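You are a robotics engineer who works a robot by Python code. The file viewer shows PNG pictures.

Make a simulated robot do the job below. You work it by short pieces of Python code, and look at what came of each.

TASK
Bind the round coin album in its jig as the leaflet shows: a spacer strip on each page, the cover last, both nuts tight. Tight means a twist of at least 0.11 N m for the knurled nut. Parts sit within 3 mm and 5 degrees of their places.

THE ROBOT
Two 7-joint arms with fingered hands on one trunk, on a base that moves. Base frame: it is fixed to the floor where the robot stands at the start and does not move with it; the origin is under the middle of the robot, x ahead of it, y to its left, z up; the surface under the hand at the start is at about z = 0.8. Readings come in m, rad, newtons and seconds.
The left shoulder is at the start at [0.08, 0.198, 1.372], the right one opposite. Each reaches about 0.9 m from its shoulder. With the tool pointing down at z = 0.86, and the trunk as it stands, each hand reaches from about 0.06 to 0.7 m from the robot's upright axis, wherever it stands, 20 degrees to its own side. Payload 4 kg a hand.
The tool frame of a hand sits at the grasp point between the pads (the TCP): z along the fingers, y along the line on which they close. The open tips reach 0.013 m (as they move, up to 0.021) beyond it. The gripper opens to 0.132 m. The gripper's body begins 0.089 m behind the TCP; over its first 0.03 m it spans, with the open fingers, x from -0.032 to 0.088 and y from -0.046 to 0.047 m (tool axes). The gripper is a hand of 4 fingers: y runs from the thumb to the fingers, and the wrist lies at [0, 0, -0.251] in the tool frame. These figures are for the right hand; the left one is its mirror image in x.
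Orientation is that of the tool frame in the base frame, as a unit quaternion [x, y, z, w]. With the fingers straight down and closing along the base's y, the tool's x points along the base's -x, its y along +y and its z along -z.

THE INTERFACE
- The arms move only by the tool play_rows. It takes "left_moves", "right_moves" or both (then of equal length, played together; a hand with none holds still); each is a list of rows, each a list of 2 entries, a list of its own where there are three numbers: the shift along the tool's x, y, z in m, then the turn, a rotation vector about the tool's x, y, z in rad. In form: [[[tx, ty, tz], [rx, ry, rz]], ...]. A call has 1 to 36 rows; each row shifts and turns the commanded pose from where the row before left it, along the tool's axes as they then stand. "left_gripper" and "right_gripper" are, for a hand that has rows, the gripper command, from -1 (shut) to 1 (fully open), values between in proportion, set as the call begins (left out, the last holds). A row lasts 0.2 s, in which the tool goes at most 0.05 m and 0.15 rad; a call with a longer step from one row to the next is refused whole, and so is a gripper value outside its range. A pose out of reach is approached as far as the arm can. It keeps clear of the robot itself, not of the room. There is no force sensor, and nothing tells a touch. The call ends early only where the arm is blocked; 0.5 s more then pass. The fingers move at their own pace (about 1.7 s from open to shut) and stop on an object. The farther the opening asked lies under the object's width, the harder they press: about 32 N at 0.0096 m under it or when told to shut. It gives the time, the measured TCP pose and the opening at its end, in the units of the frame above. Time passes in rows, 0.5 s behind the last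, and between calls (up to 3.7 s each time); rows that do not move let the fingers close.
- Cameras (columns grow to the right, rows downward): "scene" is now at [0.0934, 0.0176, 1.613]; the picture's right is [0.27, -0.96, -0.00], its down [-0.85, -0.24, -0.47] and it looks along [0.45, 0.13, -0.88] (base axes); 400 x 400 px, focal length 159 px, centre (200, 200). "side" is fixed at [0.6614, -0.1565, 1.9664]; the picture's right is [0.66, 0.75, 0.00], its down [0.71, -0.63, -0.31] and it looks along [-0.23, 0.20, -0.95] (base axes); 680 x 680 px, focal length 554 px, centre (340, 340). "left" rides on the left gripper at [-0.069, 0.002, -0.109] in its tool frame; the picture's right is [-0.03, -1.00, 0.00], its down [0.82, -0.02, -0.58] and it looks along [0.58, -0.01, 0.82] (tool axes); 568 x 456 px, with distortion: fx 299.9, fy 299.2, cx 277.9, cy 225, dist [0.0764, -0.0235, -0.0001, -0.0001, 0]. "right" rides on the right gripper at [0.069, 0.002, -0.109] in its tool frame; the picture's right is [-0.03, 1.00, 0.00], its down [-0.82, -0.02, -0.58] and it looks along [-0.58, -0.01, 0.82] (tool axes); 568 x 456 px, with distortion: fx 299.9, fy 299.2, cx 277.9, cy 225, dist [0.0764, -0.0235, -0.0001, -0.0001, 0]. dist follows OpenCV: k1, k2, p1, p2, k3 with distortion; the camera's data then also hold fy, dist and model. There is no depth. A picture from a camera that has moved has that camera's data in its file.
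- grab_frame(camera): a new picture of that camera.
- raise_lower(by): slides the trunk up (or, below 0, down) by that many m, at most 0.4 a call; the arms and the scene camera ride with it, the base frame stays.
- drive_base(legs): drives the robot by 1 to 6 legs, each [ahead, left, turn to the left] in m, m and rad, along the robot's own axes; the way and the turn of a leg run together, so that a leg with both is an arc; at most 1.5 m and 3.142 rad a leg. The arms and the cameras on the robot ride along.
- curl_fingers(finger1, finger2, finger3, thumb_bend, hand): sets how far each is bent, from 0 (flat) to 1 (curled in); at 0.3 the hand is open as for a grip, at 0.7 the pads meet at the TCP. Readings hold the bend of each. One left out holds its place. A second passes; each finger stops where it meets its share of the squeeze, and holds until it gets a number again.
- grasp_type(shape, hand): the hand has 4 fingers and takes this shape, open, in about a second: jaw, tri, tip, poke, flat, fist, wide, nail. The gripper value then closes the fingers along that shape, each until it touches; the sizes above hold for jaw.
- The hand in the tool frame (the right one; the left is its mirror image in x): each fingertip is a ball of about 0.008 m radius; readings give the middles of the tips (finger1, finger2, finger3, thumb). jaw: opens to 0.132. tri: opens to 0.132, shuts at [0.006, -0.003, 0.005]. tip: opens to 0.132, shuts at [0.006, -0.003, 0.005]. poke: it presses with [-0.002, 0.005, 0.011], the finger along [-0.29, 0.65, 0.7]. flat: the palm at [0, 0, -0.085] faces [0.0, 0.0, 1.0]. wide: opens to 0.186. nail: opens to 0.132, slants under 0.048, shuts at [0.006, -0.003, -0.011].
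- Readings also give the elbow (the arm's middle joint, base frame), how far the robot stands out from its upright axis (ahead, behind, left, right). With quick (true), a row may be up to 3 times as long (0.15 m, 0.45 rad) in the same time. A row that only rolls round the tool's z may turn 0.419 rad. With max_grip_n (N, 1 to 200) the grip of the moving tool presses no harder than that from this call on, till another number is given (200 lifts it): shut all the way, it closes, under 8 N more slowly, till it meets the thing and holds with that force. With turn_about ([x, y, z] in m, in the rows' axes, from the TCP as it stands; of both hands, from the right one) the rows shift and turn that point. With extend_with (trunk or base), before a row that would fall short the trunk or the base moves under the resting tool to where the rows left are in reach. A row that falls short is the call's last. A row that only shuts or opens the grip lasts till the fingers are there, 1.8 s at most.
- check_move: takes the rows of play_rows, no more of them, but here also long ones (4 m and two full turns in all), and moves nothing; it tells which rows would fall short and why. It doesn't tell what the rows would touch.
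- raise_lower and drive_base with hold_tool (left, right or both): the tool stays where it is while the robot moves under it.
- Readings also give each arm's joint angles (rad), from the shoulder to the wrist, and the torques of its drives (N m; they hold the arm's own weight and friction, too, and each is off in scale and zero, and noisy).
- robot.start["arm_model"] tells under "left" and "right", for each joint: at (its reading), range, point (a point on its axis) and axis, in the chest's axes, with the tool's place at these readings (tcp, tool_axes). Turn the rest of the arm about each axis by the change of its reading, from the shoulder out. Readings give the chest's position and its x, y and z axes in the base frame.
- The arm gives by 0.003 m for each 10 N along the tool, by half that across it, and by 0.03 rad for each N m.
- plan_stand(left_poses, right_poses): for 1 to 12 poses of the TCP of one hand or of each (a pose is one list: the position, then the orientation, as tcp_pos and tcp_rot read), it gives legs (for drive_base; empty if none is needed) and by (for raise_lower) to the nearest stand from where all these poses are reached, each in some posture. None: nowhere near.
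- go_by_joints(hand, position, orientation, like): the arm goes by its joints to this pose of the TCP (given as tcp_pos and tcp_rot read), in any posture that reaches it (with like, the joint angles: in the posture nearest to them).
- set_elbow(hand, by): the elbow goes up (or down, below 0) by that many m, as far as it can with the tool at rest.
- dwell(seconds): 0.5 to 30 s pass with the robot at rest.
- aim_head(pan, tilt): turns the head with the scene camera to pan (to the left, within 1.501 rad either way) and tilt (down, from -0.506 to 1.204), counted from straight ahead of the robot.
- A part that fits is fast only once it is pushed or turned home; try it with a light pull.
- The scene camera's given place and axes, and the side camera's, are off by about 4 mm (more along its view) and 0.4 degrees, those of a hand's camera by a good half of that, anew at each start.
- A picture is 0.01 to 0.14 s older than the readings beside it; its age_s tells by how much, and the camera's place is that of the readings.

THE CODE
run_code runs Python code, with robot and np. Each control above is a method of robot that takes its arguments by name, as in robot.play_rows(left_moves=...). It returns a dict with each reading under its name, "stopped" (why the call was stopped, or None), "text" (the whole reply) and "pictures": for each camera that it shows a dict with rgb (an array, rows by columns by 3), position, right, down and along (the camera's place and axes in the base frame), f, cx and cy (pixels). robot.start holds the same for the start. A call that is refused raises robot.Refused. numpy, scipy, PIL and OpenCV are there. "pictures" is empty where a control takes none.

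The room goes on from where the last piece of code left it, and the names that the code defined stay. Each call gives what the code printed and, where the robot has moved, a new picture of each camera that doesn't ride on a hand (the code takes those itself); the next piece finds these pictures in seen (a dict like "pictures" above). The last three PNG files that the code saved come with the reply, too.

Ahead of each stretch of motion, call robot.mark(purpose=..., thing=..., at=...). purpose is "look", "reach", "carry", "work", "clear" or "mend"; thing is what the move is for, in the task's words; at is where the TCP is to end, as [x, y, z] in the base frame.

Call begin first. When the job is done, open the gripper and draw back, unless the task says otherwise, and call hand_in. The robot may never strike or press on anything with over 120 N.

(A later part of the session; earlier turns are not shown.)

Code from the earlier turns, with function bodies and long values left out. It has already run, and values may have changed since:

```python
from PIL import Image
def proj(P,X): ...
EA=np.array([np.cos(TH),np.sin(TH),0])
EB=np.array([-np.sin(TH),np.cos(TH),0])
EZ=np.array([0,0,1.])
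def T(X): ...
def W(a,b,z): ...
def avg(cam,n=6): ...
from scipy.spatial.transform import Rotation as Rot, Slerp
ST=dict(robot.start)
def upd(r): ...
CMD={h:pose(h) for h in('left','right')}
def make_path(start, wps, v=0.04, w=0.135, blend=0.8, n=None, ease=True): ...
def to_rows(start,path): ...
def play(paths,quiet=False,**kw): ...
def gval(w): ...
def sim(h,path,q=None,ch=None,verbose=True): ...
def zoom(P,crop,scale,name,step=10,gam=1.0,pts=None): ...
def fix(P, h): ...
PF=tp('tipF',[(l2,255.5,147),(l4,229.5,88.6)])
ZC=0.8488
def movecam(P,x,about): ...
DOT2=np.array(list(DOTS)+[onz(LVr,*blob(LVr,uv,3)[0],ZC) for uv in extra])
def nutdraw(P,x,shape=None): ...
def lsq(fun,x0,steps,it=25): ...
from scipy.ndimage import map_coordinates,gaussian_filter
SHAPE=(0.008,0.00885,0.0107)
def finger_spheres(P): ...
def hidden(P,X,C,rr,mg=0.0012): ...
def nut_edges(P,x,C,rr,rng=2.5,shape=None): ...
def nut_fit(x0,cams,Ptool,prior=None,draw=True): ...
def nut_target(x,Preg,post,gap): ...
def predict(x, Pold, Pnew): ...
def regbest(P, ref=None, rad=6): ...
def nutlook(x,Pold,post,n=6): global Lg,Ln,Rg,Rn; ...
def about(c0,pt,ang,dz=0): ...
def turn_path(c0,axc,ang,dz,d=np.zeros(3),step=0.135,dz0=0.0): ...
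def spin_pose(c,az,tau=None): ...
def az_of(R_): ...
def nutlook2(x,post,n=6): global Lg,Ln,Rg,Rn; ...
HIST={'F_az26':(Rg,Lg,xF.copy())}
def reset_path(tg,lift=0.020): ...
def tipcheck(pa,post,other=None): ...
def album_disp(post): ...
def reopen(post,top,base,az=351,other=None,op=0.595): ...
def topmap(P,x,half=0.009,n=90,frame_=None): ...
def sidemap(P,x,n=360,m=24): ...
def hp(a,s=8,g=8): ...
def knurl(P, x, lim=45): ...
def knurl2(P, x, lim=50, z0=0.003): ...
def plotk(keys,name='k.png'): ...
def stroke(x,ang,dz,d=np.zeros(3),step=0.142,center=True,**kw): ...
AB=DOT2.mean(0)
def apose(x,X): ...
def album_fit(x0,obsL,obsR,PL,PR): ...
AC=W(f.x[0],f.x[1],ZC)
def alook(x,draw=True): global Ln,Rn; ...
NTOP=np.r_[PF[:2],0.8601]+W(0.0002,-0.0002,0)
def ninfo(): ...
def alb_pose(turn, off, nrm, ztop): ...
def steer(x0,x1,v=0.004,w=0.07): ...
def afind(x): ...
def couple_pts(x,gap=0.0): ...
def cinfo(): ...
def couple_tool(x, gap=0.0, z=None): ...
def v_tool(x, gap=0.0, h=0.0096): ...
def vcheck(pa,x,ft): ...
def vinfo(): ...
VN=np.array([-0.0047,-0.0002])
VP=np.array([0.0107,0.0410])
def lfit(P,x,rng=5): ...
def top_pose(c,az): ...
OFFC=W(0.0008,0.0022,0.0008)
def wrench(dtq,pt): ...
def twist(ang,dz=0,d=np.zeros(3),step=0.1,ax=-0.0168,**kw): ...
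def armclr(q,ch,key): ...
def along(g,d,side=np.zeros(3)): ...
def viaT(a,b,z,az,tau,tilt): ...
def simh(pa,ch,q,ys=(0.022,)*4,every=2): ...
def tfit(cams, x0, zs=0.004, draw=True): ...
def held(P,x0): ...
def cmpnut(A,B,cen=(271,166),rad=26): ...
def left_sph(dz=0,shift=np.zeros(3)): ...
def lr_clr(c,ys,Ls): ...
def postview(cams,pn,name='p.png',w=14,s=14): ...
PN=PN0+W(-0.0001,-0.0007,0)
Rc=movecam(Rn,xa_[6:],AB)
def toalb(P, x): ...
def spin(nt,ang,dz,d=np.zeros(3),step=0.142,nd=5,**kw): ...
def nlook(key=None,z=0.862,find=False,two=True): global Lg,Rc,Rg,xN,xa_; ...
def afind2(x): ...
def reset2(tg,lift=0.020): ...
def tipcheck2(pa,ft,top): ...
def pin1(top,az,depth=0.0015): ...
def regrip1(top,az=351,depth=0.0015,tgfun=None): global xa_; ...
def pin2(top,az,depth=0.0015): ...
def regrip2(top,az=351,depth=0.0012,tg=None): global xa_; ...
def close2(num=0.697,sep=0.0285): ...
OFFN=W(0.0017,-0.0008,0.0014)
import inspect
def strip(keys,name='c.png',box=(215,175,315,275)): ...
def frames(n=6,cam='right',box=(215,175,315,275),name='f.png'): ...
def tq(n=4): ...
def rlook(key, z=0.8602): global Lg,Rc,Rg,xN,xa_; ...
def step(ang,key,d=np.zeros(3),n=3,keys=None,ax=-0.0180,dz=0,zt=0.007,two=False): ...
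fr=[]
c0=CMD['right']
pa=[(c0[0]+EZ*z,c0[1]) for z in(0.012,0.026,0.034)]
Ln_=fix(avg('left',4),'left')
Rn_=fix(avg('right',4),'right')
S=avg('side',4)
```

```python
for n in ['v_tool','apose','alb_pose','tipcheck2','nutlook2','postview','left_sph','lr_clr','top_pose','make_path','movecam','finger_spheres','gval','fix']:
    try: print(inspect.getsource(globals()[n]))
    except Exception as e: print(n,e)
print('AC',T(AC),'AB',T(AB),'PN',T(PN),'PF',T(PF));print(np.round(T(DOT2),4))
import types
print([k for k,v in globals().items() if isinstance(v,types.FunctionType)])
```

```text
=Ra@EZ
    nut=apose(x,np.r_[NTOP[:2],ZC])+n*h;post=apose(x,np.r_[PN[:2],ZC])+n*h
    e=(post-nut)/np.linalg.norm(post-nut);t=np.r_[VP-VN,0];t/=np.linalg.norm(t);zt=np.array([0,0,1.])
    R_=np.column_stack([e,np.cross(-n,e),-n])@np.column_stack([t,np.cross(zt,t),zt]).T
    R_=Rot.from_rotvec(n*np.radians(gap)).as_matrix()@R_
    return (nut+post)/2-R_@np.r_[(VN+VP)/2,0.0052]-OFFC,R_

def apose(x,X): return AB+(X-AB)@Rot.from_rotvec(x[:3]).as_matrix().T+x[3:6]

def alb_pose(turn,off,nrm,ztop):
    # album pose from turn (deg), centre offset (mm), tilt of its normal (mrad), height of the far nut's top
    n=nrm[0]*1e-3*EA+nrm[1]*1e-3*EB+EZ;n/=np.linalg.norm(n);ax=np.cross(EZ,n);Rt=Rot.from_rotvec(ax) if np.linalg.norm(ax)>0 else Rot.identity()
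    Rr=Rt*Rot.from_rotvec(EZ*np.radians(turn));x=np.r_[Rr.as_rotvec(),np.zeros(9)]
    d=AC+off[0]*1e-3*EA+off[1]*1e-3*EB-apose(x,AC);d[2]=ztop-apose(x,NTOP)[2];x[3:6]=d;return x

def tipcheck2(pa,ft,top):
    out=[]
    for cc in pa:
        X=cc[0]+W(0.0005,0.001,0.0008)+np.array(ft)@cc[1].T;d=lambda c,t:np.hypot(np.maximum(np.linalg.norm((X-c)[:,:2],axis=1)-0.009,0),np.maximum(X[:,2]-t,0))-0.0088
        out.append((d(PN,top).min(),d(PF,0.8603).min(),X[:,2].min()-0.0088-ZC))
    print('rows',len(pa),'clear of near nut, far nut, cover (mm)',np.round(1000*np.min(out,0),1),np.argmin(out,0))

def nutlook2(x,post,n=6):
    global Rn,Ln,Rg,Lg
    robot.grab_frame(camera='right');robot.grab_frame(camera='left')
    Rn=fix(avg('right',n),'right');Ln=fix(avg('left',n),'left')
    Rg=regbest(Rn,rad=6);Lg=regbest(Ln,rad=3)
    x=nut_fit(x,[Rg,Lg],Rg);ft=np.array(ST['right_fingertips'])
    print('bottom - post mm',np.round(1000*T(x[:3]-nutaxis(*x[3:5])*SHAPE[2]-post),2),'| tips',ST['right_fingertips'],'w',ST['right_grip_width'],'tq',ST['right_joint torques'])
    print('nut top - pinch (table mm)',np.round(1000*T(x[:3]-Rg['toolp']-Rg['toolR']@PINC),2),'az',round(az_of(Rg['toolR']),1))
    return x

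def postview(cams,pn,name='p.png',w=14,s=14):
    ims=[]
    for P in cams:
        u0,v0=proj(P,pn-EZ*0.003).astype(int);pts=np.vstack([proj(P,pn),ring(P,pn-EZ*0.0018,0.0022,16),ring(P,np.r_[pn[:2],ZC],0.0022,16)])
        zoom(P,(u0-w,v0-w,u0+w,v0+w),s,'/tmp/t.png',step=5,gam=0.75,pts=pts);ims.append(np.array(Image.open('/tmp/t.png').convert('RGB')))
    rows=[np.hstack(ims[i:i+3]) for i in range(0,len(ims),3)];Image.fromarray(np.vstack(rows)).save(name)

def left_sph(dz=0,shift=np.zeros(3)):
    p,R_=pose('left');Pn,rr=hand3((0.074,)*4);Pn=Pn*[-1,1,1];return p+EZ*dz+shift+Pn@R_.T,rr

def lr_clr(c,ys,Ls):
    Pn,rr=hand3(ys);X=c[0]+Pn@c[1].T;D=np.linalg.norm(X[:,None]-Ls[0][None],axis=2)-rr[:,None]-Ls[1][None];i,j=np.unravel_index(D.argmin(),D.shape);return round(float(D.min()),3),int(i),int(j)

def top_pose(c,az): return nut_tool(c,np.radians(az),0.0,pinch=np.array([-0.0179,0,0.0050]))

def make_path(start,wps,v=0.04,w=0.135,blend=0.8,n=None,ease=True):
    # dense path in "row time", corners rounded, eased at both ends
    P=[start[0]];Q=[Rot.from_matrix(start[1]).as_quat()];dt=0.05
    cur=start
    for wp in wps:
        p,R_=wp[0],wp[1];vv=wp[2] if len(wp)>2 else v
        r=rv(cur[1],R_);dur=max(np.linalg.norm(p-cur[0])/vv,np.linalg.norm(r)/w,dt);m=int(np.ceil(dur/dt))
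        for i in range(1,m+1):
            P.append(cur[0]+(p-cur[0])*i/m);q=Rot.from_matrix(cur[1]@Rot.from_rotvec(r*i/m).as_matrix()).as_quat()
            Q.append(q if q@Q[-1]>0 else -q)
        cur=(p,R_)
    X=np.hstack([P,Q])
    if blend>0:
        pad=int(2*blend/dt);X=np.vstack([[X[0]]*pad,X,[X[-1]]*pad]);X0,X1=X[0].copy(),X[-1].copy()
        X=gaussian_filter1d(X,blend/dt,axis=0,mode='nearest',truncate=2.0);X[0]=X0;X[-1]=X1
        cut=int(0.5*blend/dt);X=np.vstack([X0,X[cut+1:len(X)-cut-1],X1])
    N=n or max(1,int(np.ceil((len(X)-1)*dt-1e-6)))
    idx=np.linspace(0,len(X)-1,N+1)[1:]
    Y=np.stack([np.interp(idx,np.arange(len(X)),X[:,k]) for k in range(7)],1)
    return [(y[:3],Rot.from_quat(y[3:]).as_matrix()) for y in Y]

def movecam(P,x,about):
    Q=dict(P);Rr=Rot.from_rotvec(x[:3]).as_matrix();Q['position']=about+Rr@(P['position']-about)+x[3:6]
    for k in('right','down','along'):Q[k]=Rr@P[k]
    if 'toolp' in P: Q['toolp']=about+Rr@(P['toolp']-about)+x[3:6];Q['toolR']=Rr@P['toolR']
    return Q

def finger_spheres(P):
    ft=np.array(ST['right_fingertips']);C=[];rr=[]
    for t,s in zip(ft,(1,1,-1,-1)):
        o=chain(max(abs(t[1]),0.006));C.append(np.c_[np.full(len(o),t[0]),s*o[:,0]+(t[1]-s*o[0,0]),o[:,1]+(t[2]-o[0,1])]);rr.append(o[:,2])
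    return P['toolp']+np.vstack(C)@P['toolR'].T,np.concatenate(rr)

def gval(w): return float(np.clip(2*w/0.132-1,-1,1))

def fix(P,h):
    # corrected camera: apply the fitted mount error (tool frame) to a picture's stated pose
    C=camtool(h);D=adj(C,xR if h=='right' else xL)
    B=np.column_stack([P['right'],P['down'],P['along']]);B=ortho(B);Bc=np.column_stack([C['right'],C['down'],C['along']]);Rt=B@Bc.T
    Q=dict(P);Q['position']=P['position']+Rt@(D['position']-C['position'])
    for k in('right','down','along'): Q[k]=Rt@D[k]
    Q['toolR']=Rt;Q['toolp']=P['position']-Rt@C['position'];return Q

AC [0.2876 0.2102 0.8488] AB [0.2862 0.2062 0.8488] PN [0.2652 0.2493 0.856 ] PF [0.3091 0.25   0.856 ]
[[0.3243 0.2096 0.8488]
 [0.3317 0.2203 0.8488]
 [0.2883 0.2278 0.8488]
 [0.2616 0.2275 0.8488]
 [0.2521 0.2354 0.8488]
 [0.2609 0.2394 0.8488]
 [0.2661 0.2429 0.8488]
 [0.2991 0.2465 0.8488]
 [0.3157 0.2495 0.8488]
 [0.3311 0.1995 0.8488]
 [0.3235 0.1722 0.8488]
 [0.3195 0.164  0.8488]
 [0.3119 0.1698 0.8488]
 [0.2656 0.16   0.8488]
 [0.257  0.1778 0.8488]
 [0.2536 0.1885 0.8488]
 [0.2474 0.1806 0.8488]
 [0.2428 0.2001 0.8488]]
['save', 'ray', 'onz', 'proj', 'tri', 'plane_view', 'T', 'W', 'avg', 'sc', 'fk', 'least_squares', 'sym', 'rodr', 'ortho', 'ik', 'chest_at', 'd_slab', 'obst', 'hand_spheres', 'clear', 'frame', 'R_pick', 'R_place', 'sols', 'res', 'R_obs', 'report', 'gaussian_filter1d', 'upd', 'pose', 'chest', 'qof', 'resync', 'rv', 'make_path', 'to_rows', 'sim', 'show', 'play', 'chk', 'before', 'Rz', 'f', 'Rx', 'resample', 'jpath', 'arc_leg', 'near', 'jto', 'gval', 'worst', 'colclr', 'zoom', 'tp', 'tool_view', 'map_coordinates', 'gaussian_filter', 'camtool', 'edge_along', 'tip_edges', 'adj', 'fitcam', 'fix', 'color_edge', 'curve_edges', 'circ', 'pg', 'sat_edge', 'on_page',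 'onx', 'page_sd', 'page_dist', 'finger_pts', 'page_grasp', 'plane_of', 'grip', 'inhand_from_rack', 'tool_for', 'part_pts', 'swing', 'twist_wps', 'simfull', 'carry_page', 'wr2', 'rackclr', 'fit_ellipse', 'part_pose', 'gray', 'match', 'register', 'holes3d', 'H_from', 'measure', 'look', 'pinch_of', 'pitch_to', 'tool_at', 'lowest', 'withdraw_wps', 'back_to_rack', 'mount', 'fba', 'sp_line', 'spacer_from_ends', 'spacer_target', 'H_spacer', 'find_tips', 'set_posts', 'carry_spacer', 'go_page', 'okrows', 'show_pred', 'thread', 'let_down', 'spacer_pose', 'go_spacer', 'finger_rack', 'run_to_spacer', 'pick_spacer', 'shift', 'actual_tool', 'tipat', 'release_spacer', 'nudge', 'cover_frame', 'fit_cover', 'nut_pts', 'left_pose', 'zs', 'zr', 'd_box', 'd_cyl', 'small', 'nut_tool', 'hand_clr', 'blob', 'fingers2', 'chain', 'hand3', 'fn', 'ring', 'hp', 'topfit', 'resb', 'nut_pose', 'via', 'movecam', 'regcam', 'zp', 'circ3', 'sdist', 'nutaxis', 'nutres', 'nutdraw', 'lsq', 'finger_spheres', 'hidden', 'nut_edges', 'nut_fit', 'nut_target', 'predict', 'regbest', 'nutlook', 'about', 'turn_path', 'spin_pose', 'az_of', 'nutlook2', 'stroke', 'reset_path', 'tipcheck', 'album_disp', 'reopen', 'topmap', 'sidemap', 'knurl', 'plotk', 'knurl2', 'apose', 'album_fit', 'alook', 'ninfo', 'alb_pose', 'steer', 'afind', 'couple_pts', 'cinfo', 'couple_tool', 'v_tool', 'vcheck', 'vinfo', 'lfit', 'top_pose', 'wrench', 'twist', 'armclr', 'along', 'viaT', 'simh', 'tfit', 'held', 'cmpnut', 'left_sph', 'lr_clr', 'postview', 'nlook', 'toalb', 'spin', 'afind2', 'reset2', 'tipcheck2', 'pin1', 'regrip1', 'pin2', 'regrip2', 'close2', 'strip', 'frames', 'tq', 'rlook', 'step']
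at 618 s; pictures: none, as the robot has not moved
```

```python
print('VN',VN,'VP',VP,'OFFC',T(OFFC),'OFFN',T(OFFN),'NTOP',T(NTOP),'ZC',ZC,'SHAPE',SHAPE)
def gsearch(P,ths,rng=0.012,z=0.0015):
    g=gaussian_filter(P['rgb'][...,1].astype(float),1.0)-gaussian_filter(P['rgb'][...,1].astype(float),3.0);best=(-1,None)
    for th in ths:
        X=apose(alb_pose(th,(0,0),(0,0),0.8608+z),DOT2)
        for da in np.arange(-rng,rng+1e-4,0.0007):
            db=np.arange(-rng,rng+1e-4,0.0007);uv=proj(P,X[None]+da*EA+db[:,None,None]*EB);s=np.clip(map_coordinates(g,[uv[...,1],uv[...,0]],order=1),0,20).sum(1);k=s.argmax()
            if s[k]>best[0]: best=(s[k],(th,da,db[k]))
    th,da,db=best[1];print('search',best);return alb_pose(th,(1000*da,1000*db),(0,0),0.8608+z)
Ln=fix(avg('left',6),'left');Rn=fix(avg('right',6),'right')
xl=gsearch(Ln,np.arange(-135,-90,1.0));xl=lfit(Ln,xl)
xr=gsearch(Rn,np.arange(-135,-90,1.0));xr=lfit(Rn,xr)
zoom(Ln,(230,0,410,180),6,'l.png',step=20,gam=0.8,pts=proj(Ln,apose(xl,np.vstack([DOT2,NTOP,np.r_[PN[:2],0.86]]))))
```

```text
VN [-0.0047 -0.0002] VP [0.0107 0.041 ] OFFC [0.0008 0.0022 0.0008] OFFN [ 0.0017 -0.0008  0.0014] NTOP [0.3093 0.2498 0.8601] ZC 0.8488 SHAPE (0.008, 0.00885, 0.0107)
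search (np.float64(220.7334525909758), (np.float64(-110.0), np.float64(-0.00290000000000001), np.float64(-0.002200000000000011)))
11 max 0.26 turn -110.77 normal [ 3.  16.9] centre [-3.34 -2.5   2.28]
search (np.float64(257.52576651978535), (np.float64(-111.0), np.float64(-0.00290000000000001), np.float64(-0.005000000000000008)))
13 max 0.44 turn -111.14 normal [ 7.6 25.9] centre [-1.62 -5.58  0.85]
at 618 s; pictures: l.png
```

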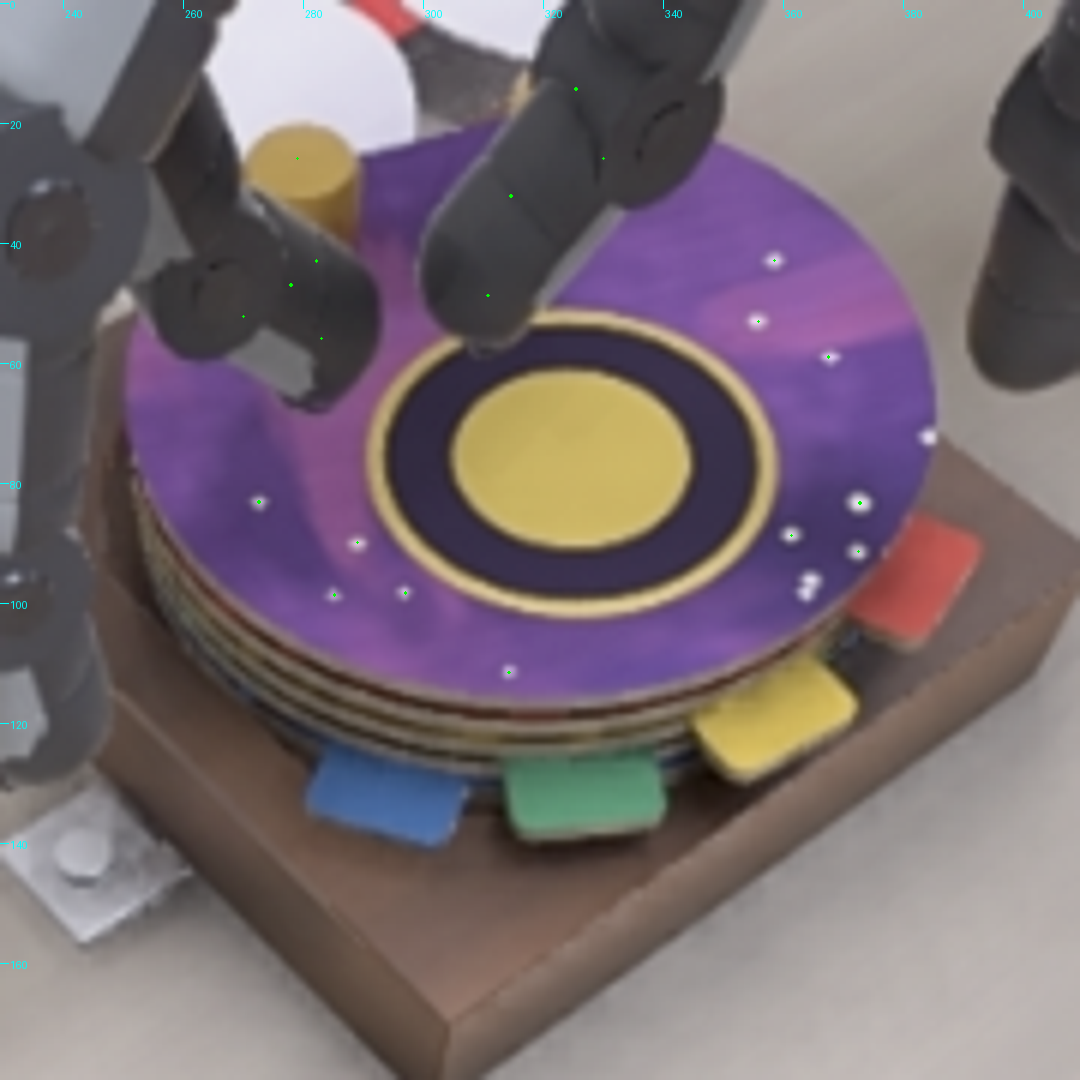

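```python
PM=np.r_[((PN+NTOP)/2)[:2],ZC]
def two_tool(x,h=0.0096,off=None):
    # commanded pose with both nuts between the fingers; tool x from the near to the far nut
    Ra=Rot.from_rotvec(x[:3]).as_matrix();n=Ra@EZ;e=np.r_[(NTOP-PN)[:2],0];e=Ra@(e/np.linalg.norm(e));R_=np.column_stack([e,np.cross(-n,e),-n])
    return apose(x,PM)+n*h-R_@np.array([0,0,0.0052])-(OFFC if off is None else off),R_
x0=np.r_[xl,np.zeros(6)];g0=two_tool(x0);print(T(g0[0]),az_of(g0[1]))
x1=alb_pose(0,(0,0),(3,0),0.8608);g1=two_tool(x1);print(T(g1[0]),az_of(g1[1]))
hov=(g0[0]+EZ*0.018,g0[1])
pa=make_path(CMD['right'],[(hov[0]+EZ*0.008,hov[1],0.03),(hov[0],hov[1],0.015)],w=0.135,blend=0.5)
print(len(pa));r=robot.check_move(right_moves=to_rows(CMD['right'],pa+[g0,g1]));print(r['text'])
Ls=left_sph();print(min(lr_clr(c,(0.065,0.023,0.023,0.065),Ls) for c in pa),lr_clr(g1,(0.023,)*4,Ls))
```

```text
[0.3204 0.1921 0.8652] 249.93619937288892
[0.2865 0.2473 0.8636] 0.7079772036969237
13
every row is in reach
right fingertips at the last pose, as now bent (base frame): [[0.136, 0.33, 0.857], [0.075, 0.351, 0.857], [0.062, 0.368, 0.856], [0.058, 0.433, 0.858]]
(0.059, 105, 72) (0.101, 65, 0)
at 618 s; pictures: scene, side
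```

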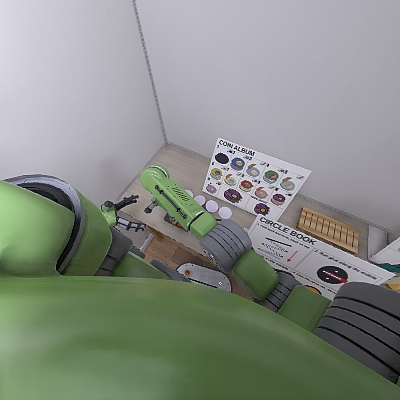

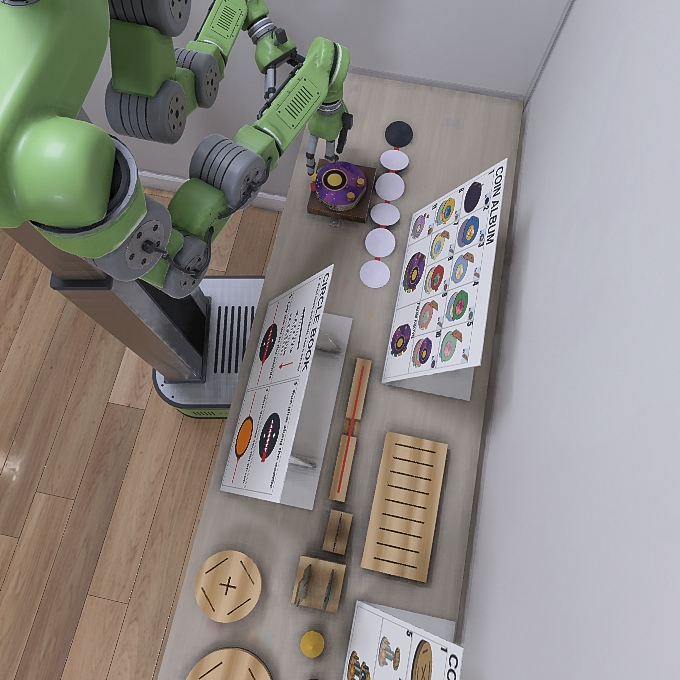

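```python
sim('right',pa)
robot.mark(purpose='mend',thing='coin album',at=[float(v) for v in g0[0]])
r=play({'right':pa},right_gripper=gval(0.030))
print(ST['right_shape'],ST['right_fingertips'],ST['right_joint torques'])
xa_=alook(np.r_[xl,np.zeros(3),W(0,0,0)],draw=False,rng=7)
def tinfo():
    global Rc
    Rc=movecam(Rn,xa_[6:],AB);ft=np.array(ST['right_fingertips']);X=Rc['toolp']+ft@Rc['toolR'].T;n=Rot.from_rotvec(xa_[:3]).as_matrix()@EZ
    f=lambda P:np.round(1000*(apose(xa_,np.r_[P[:2],0.8600])-Rc['toolp'])@Rc['toolR'],1)
    print('az %.1f'%az_of(Rc['toolR']),'nut tops in tool mm: near',f(PN),'far',f(NTOP),'tips over cover',np.round(1000*(X-apose(xa_,AC))@n,1),'off',np.round(1000*T(Rc['toolp']-CMD['right'][0]),1))
    zoom(Rc,(170,60,400,290),4,'r.png',step=20,gam=0.8,pts=proj(Rc,apose(xa_,np.vstack([DOT2,NTOP,np.r_[PN[:2],0.86]]))))
    zoom(Ln,(230,0,410,180),5,'l.png',step=20,gam=0.8,pts=proj(Ln,apose(xa_,np.vstack([DOT2,NTOP,np.r_[PN[:2],0.86]]))))
tinfo()
```

```text
right rows 13 worst (0.123, 'circ', 24, 12) col 0.073 6 ikerr 0.0001 q [-0.85  0.11  1.12  0.39  0.66 -2.01 -1.07]
left tab [0.1667 0.3518 0.9273] err mm [0.3 0.9 1.7] mrad [ 1. -2. -3.] w 0.1323 q [ 1.34 -0.71  1.54  0.64  2.68  2.88  1.33] clr (0.041, 'wallL', 31)
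right tab [0.3205 0.192  0.8821] err mm [ 0.1 -0.1 -1.1] mrad [ 1. -8.  5.] w 0.0303 q [-0.85  0.1   1.14  0.38  0.65 -1.99 -1.08] clr (0.124, 'circ', 24)
t 621.5 chest [-0.0419 -0.0574  1.3424]
jaw [[0.0178, 0.0239, 0.0049], [-0.0187, 0.0228, 0.0049], [-0.0172, -0.0235, 0.0056], [0.0173, -0.0233, 0.0047]] [0.64, 13.27, 12.3, 6.75, -0.07, -0.1, 0.03]
dots 16 10 worst 0.59 | turn -110.98 deg normal mrad [ 7.  20.5] centre - nominal mm [-2.95 -3.16  1.51] | centre in tool [0.0002 0.0373 0.0313] tq [0.64, 13.27, 12.3, 6.75, -0.07, -0.1, 0.03] w 0.0303
az 249.7 nut tops in tool mm: near [-21.9  -2.1  20.7] far [22.1 -2.1 19.8] tips over cover [26.1 26.9 26.3 26.5] off [-0.8  2.3 -1.4]
at 621 s; pictures: scene, side, r.png, l.png
```

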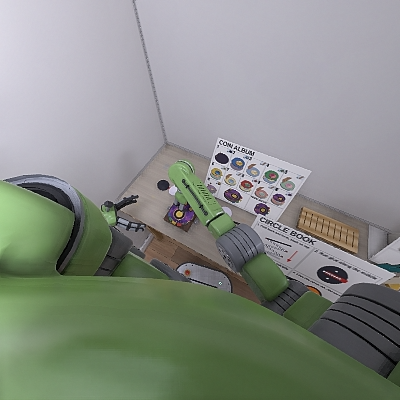

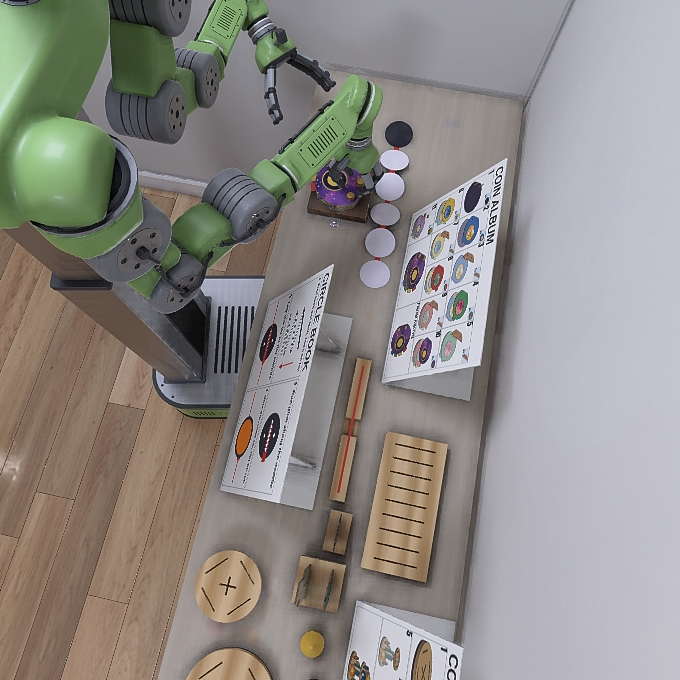

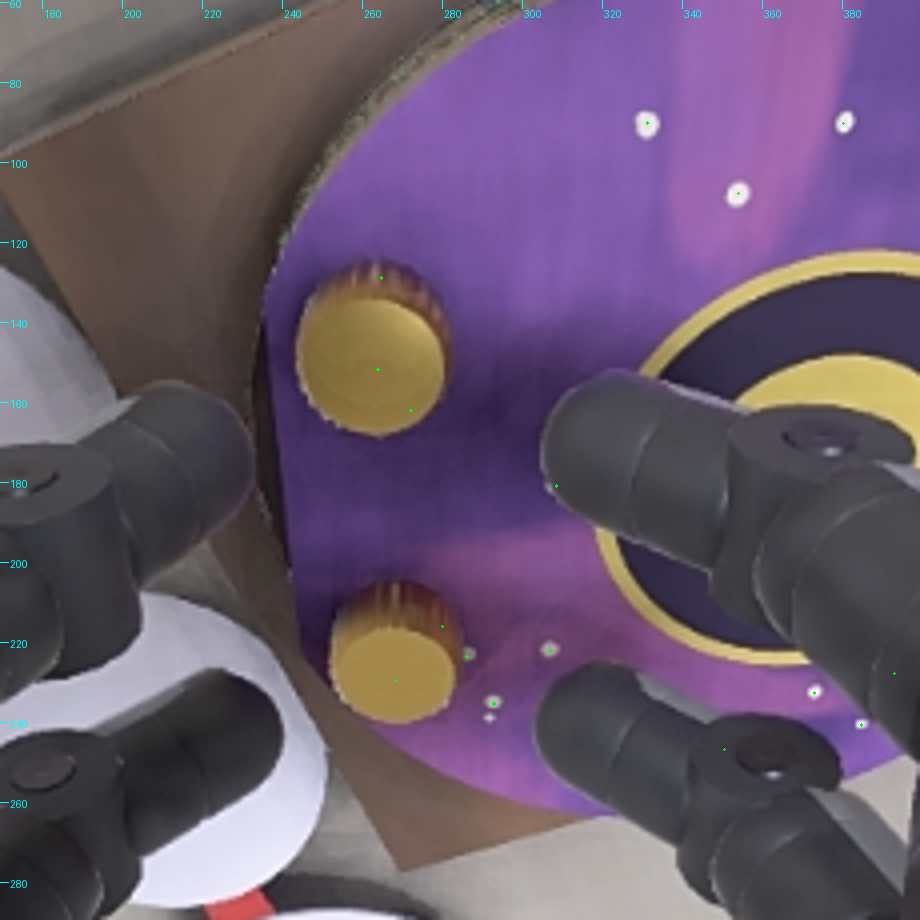

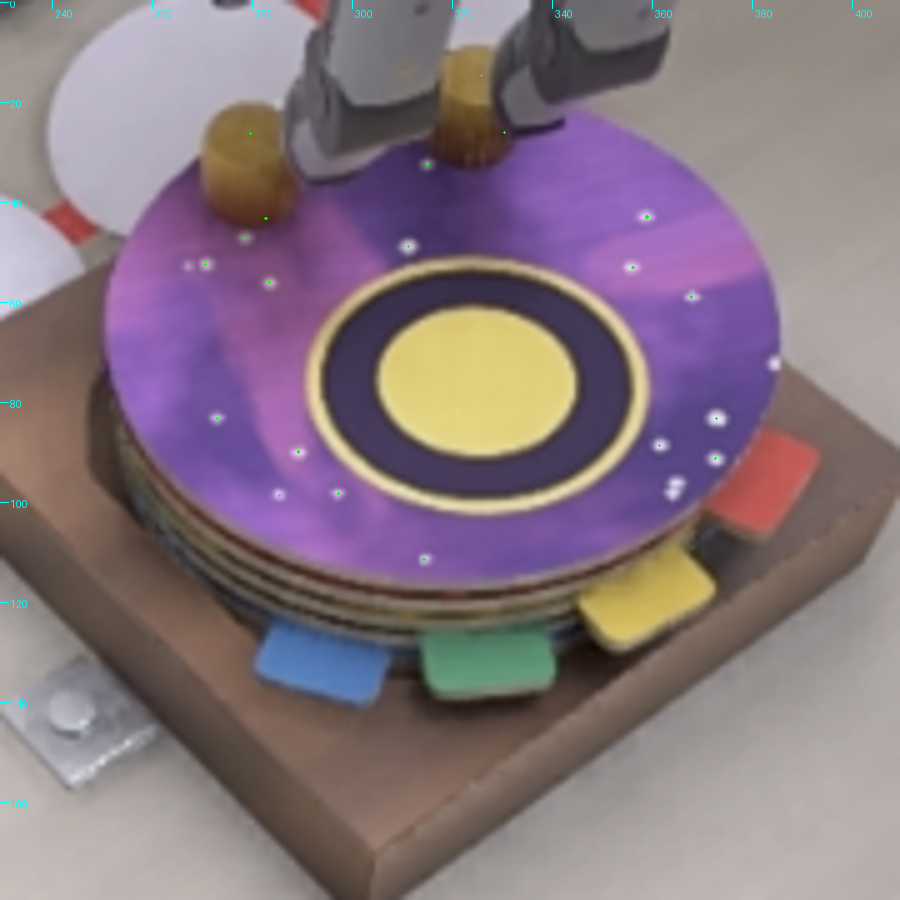

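```python
Rg=toalb(Rc,xa_);Lg=toalb(Ln,xa_)
xF=nut_fit(np.r_[NTOP[:2],0.8601,0,0],[Rg,Lg],Rg,draw=False);xN=nut_fit(np.r_[PN[:2],0.8602,0,0],[Rg,Lg],Rg,draw=False)
HIST['two_hover']=(Rg,Lg,xN.copy(),xF.copy())[:3];XF_h=xF.copy()
c0=CMD['right'];d=c0[1]@np.array([0.0002,-0.0021,0]);dn=c0[1]@np.array([0,0,0.0166])
pa=[(c0[0]+d*a+dn*b,c0[1]) for a,b in((0.6,0.2),(1,0.55),(1,0.85),(1,1))]
robot.mark(purpose='mend',thing='coin album',at=[float(v) for v in pa[-1][0]])
r=play({'right':pa})
xa_=alook(xa_,draw=False,rng=6);tinfo()
```

```text
top [0.3091 0.2505 0.8597] tilt [0.5 0.4] n [(32, 12), (21, 18)] rms 0.29 in tool [ 0.022  -0.0028  0.0201] [-0.011 -0.01  -1.   ]
top [0.2655 0.2493 0.8597] tilt [ 0.6 -0.2] n [(39, 18), (23, 20)] rms 0.29 in tool [-0.0217 -0.0021  0.021 ] [-0.01 -0.   -1.  ]
left tab [0.1668 0.3517 0.9273] err mm [0.3 0.8 1.7] mrad [ 1. -2. -3.] w 0.1323 q [ 1.34 -0.71  1.54  0.64  2.68  2.88  1.33] clr (0.041, 'wallL', 31)
right tab [0.3232 0.1913 0.8652] err mm [ 1.   0.4 -1.4] mrad [  2. -10.   7.] w 0.0303 q [-0.84  0.11  1.09  0.38  0.62 -1.94 -1.1 ] clr (0.11, 'table', 4)
t 622.7 chest [-0.042  -0.0575  1.3424]
dots 14 10 worst 0.88 | turn -111.00 deg normal mrad [ 7.1 21.6] centre - nominal mm [-2.86 -3.17  1.47] | centre in tool [0.0001 0.0395 0.0145] tq [1.72, 12.42, 12.87, 7.47, 0.03, -0.27, -0.07] w 0.0303
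az 249.6 nut tops in tool mm: near [-22.1   0.1   3.8] far [22.   0.1  2.9] tips over cover [ 9.2 10.   9.3  9.5] off [-0.5  2.5 -1.8]
at 623 s; pictures: scene, side, r.png, l.png
```

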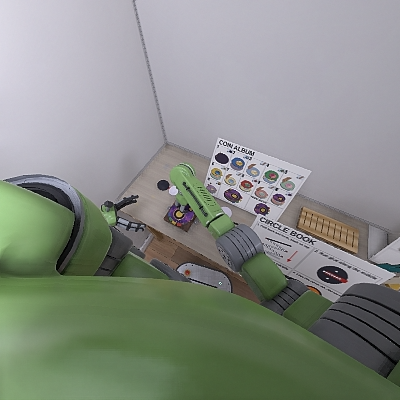

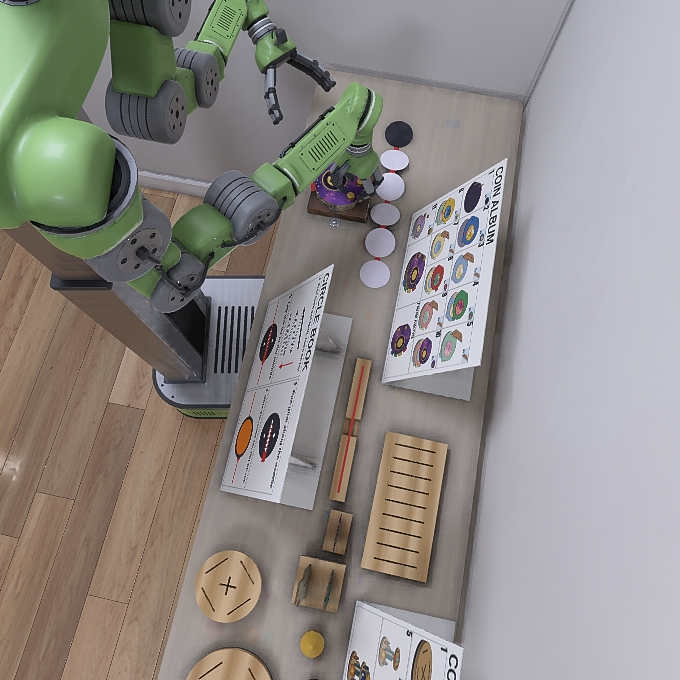

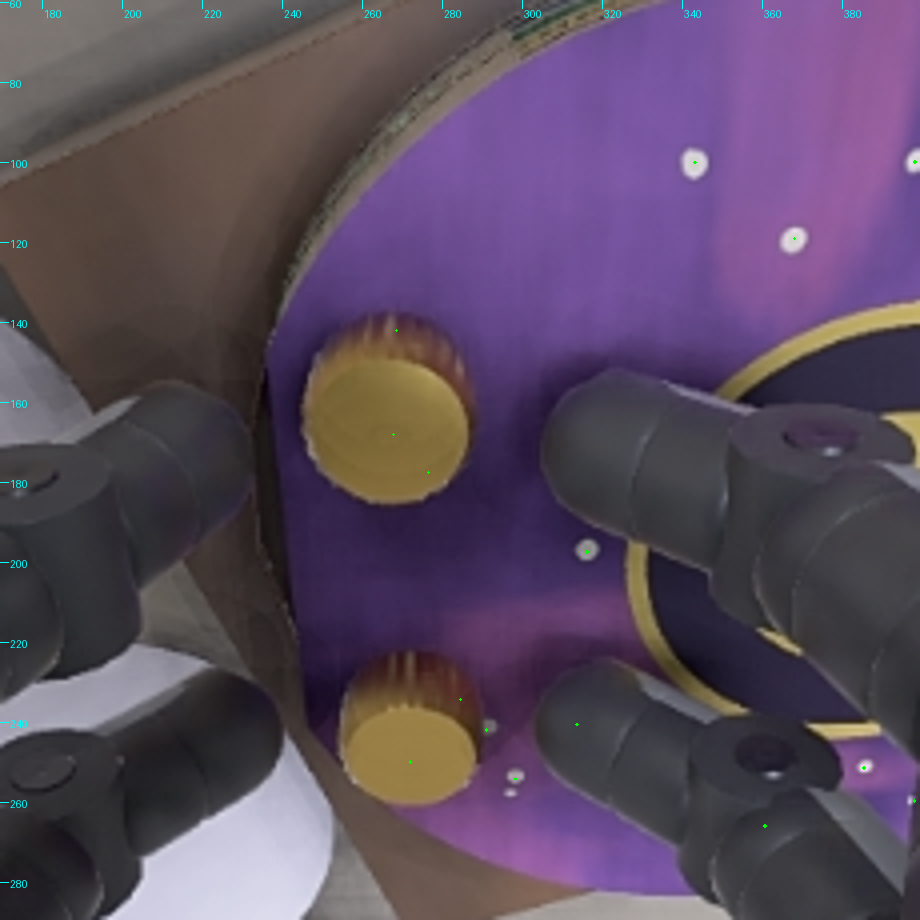

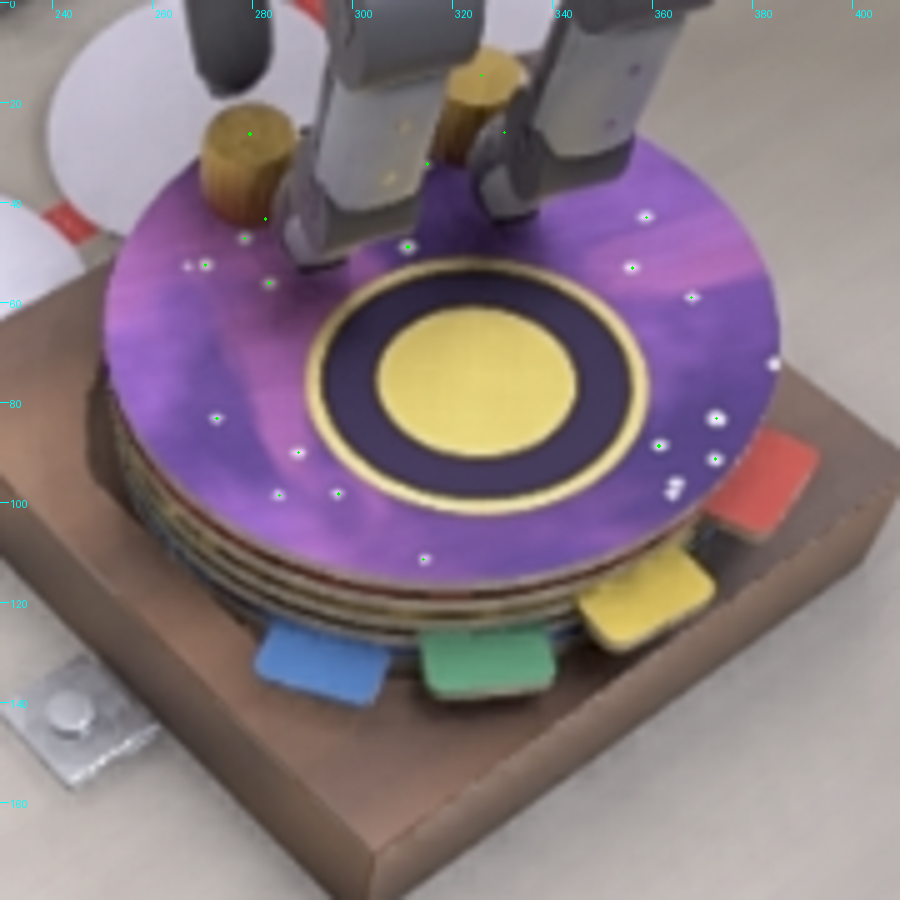

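```python
def alb_turn(deg,d=np.zeros(3),step=0.11):
    c0=CMD['right'];n=Rot.from_rotvec(xa_[:3]).as_matrix()@EZ;c=c0[0]+c0[1]@((apose(xa_,AC)-Rc['toolp'])@Rc['toolR'])
    N=int(np.ceil(max(abs(np.radians(deg))/step,np.linalg.norm(d)/0.0025)))+1;w=np.ones(N);w[0]=w[-1]=0.5;s=np.cumsum(w)/w.sum()
    return [(c+d*t+Rot.from_rotvec(n*np.radians(deg)*t).as_matrix()@(c0[0]-c),Rot.from_rotvec(n*np.radians(deg)*t).as_matrix()@c0[1]) for t in s]
def xturn(x,deg,d=np.zeros(3)):
    n=Rot.from_rotvec(x[:3]).as_matrix()@EZ;y=x.copy();c=apose(x,AC);y[:3]=(Rot.from_rotvec(n*np.radians(deg))*Rot.from_rotvec(x[:3])).as_rotvec();y[3:6]+=c+d-apose(y,AC);return y
def afit(xp,rng=6,span=8):
    # search round the expected pose in the left picture, then fit with both cameras
    global xa_
    robot.grab_frame(camera='left');P=fix(avg('left',3),'left');g=gaussian_filter(P['rgb'][...,1].astype(float),1.0)-gaussian_filter(P['rgb'][...,1].astype(float),3.0);best=(-1,None)
    for th in np.arange(-span,span+.1,0.75):
        X=apose(xturn(xp,th),DOT2)
        for da in np.arange(-0.006,0.0061,0.0006):
            db=np.arange(-0.006,0.0061,0.0006);uv=proj(P,X[None]+da*EA+db[:,None,None]*EB);s=np.clip(map_coordinates(g,[uv[...,1],uv[...,0]],order=1),0,20).sum(1);k=s.argmax()
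            if s[k]>best[0]: best=(s[k],(th,da,db[k]))
    th,da,db=best[1];xa_=alook(xturn(xp,th,W(da,db,0)),draw=False,rng=rng);tinfo()
pa=alb_turn(55,W(0,0,-0.0005));r=robot.check_move(right_moves=to_rows(CMD['right'],pa));assert r['text'].startswith('every'),r['text']
robot.mark(purpose='mend',thing='coin album',at=[float(v) for v in pa[-1][0]])
r=play({'right':[CMD['right']]},quiet=True,right_gripper=gval(0.0135),max_grip_n=8);print(ST['right_grip_width'],ST['right_fingertips'])
if 0.012<ST['right_grip_width']<0.019:
    r=play({'right':pa});print(ST['right_fingertips'],ST['right_joint torques'])
    afit(xturn(xa_,55))
```

```text
0.0173 [[0.0186, 0.0137, 0.004], [-0.0186, 0.0142, 0.0043], [-0.0183, -0.0144, 0.0026], [0.0185, -0.0138, 0.0038]]
left tab [0.1668 0.3517 0.9272] err mm [0.3 0.8 1.6] mrad [ 1. -2. -3.] w 0.1323 q [ 1.34 -0.71  1.54  0.64  2.68  2.88  1.33] clr (0.04, 'wallL', 31)
right tab [0.3191 0.2272 0.8649] err mm [ 1.6  0.2 -0.5] mrad [5. 0. 4.] w 0.0176 q [-0.88  0.3   0.86  0.43  0.63 -1.95 -2.03] clr (0.109, 'table', 4)
t 626.4 chest [-0.0418 -0.0573  1.3424]
[[0.0186, 0.0137, 0.004], [-0.0186, 0.0142, 0.0043], [-0.0183, -0.0144, 0.0026], [0.0185, -0.0138, 0.0038]] [0.96, 14.22, 13.13, 7.28, 0.17, -0.26, -0.03]
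dots 12 7 worst 0.84 | turn -56.95 deg normal mrad [14.3 21.4] centre - nominal mm [-4.47 -2.69  2.52] | centre in tool [-0.001   0.0395  0.0136] tq [0.96, 14.22, 13.13, 7.28, 0.17, -0.26, -0.03] w 0.0176
az 304.7 nut tops in tool mm: near [-22.3  -0.3   2.8] far [21.7  0.4  2.6] tips over cover [ 9.7  9.6 11.5 10.1] off [-1.2  2.3 -1.1]
at 626 s; pictures: scene, side, r.png, l.png
```

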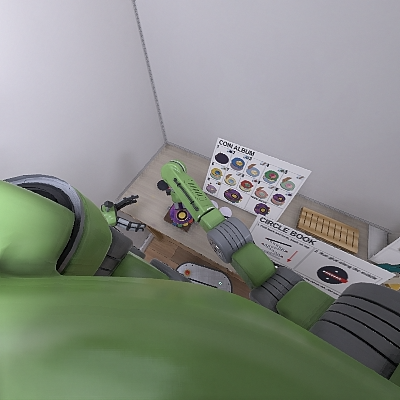

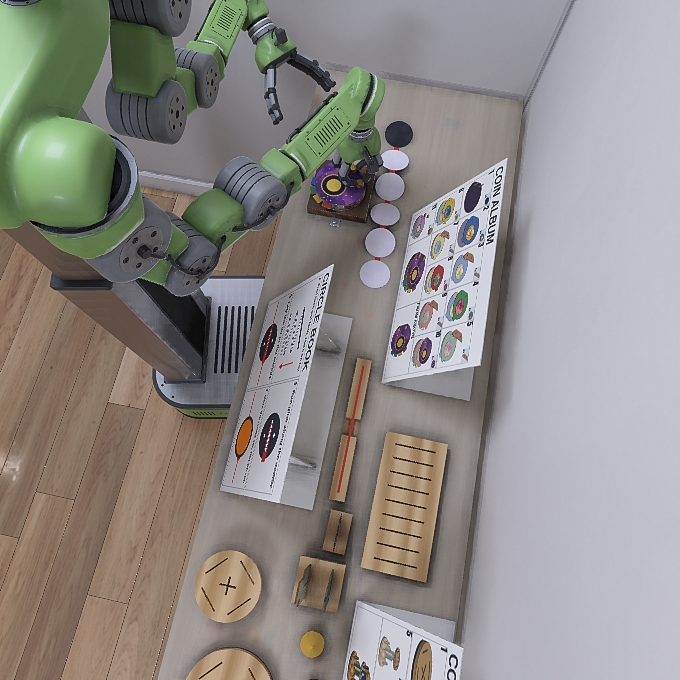

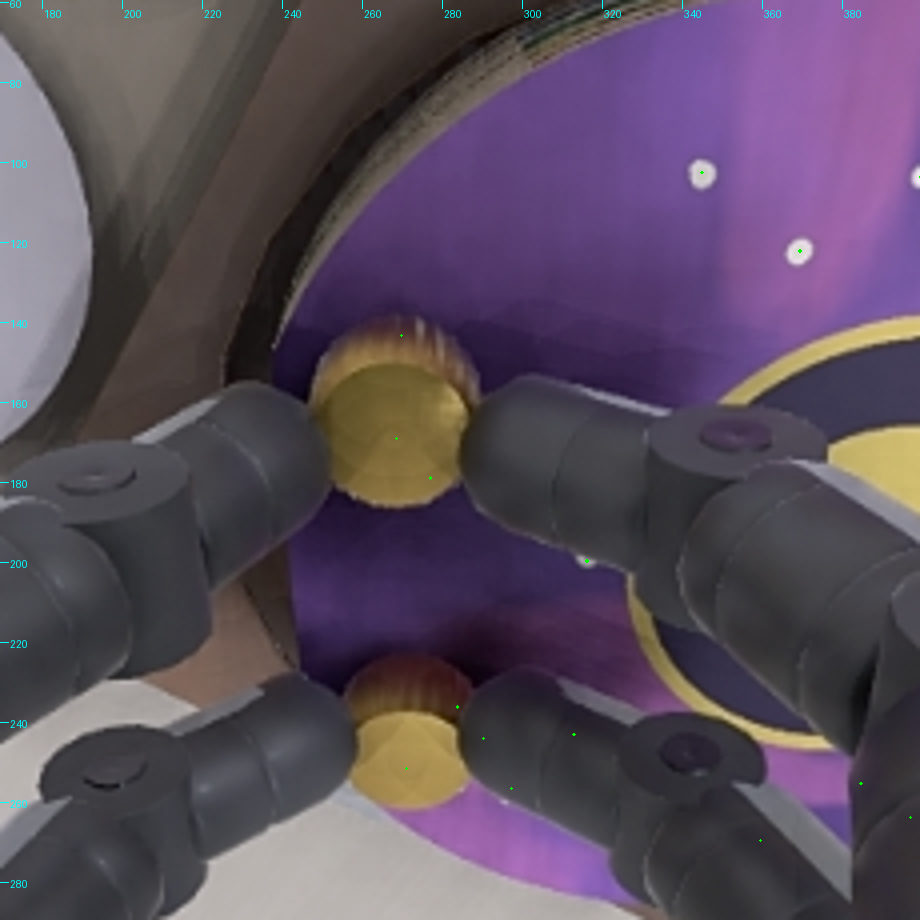

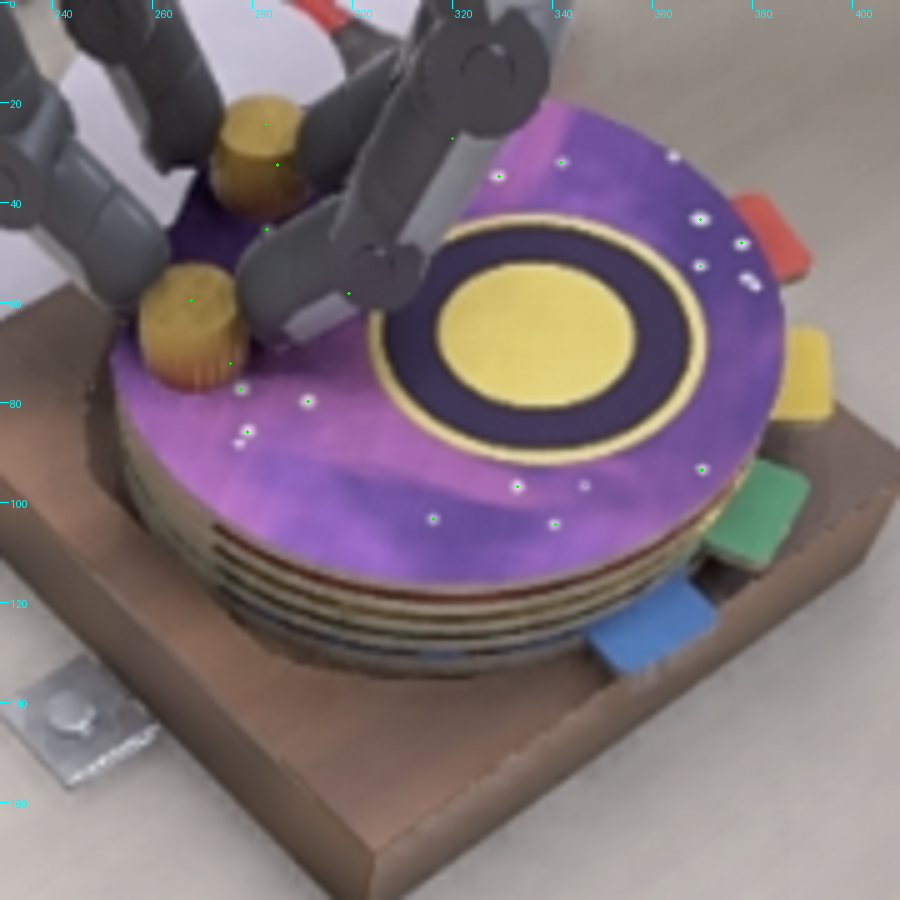

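```python
d=W(0.0036,0.0008,-0.0010)
pa=alb_turn(56.5,d);r=robot.check_move(right_moves=to_rows(CMD['right'],pa));assert r['text'].startswith('every'),r['text']
robot.mark(purpose='mend',thing='coin album',at=[float(v) for v in pa[-1][0]])
r=play({'right':pa});print(ST['right_fingertips'],ST['right_joint torques'])
afit(xturn(xa_,56.5,d))
```

```text
left tab [0.1667 0.3517 0.9273] err mm [0.2 0.8 1.7] mrad [ 1. -2. -3.] w 0.1323 q [ 1.34 -0.71  1.54  0.64  2.68  2.88  1.33] clr (0.04, 'wallL', 31)
right tab [0.291  0.245  0.8649] err mm [ 2.7 -0.5  0.4] mrad [ 4. 11.  9.] w 0.0176 q [-0.94  0.34  0.74  0.53  0.66 -1.99 -2.92] clr (0.108, 'table', 4)
t 628.6 chest [-0.0422 -0.0571  1.3424]
[[0.0178, 0.0149, 0.0041], [-0.0181, 0.0125, 0.0037], [-0.0183, -0.0144, 0.0026], [0.0185, -0.0138, 0.0038]] [1.28, 14.94, 12.38, 6.94, -0.01, -0.27, -0.09]
dots 10 7 worst 0.57 | turn -1.61 deg normal mrad [ 1.4 27.5] centre - nominal mm [-0.85 -3.49  1.47] | centre in tool [-0.0019  0.0395  0.0141] tq [1.28, 14.94, 12.38, 6.94, -0.01, -0.27, -0.09] w 0.0176
az 0.9 nut tops in tool mm: near [-22.7  -0.7   3.7] far [21.4  0.7  3.3] tips over cover [10.2 10.9 12.4 11. ] off [-0.2  0.9 -0.6]
at 629 s; pictures: scene, side, r.png, l.png
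```

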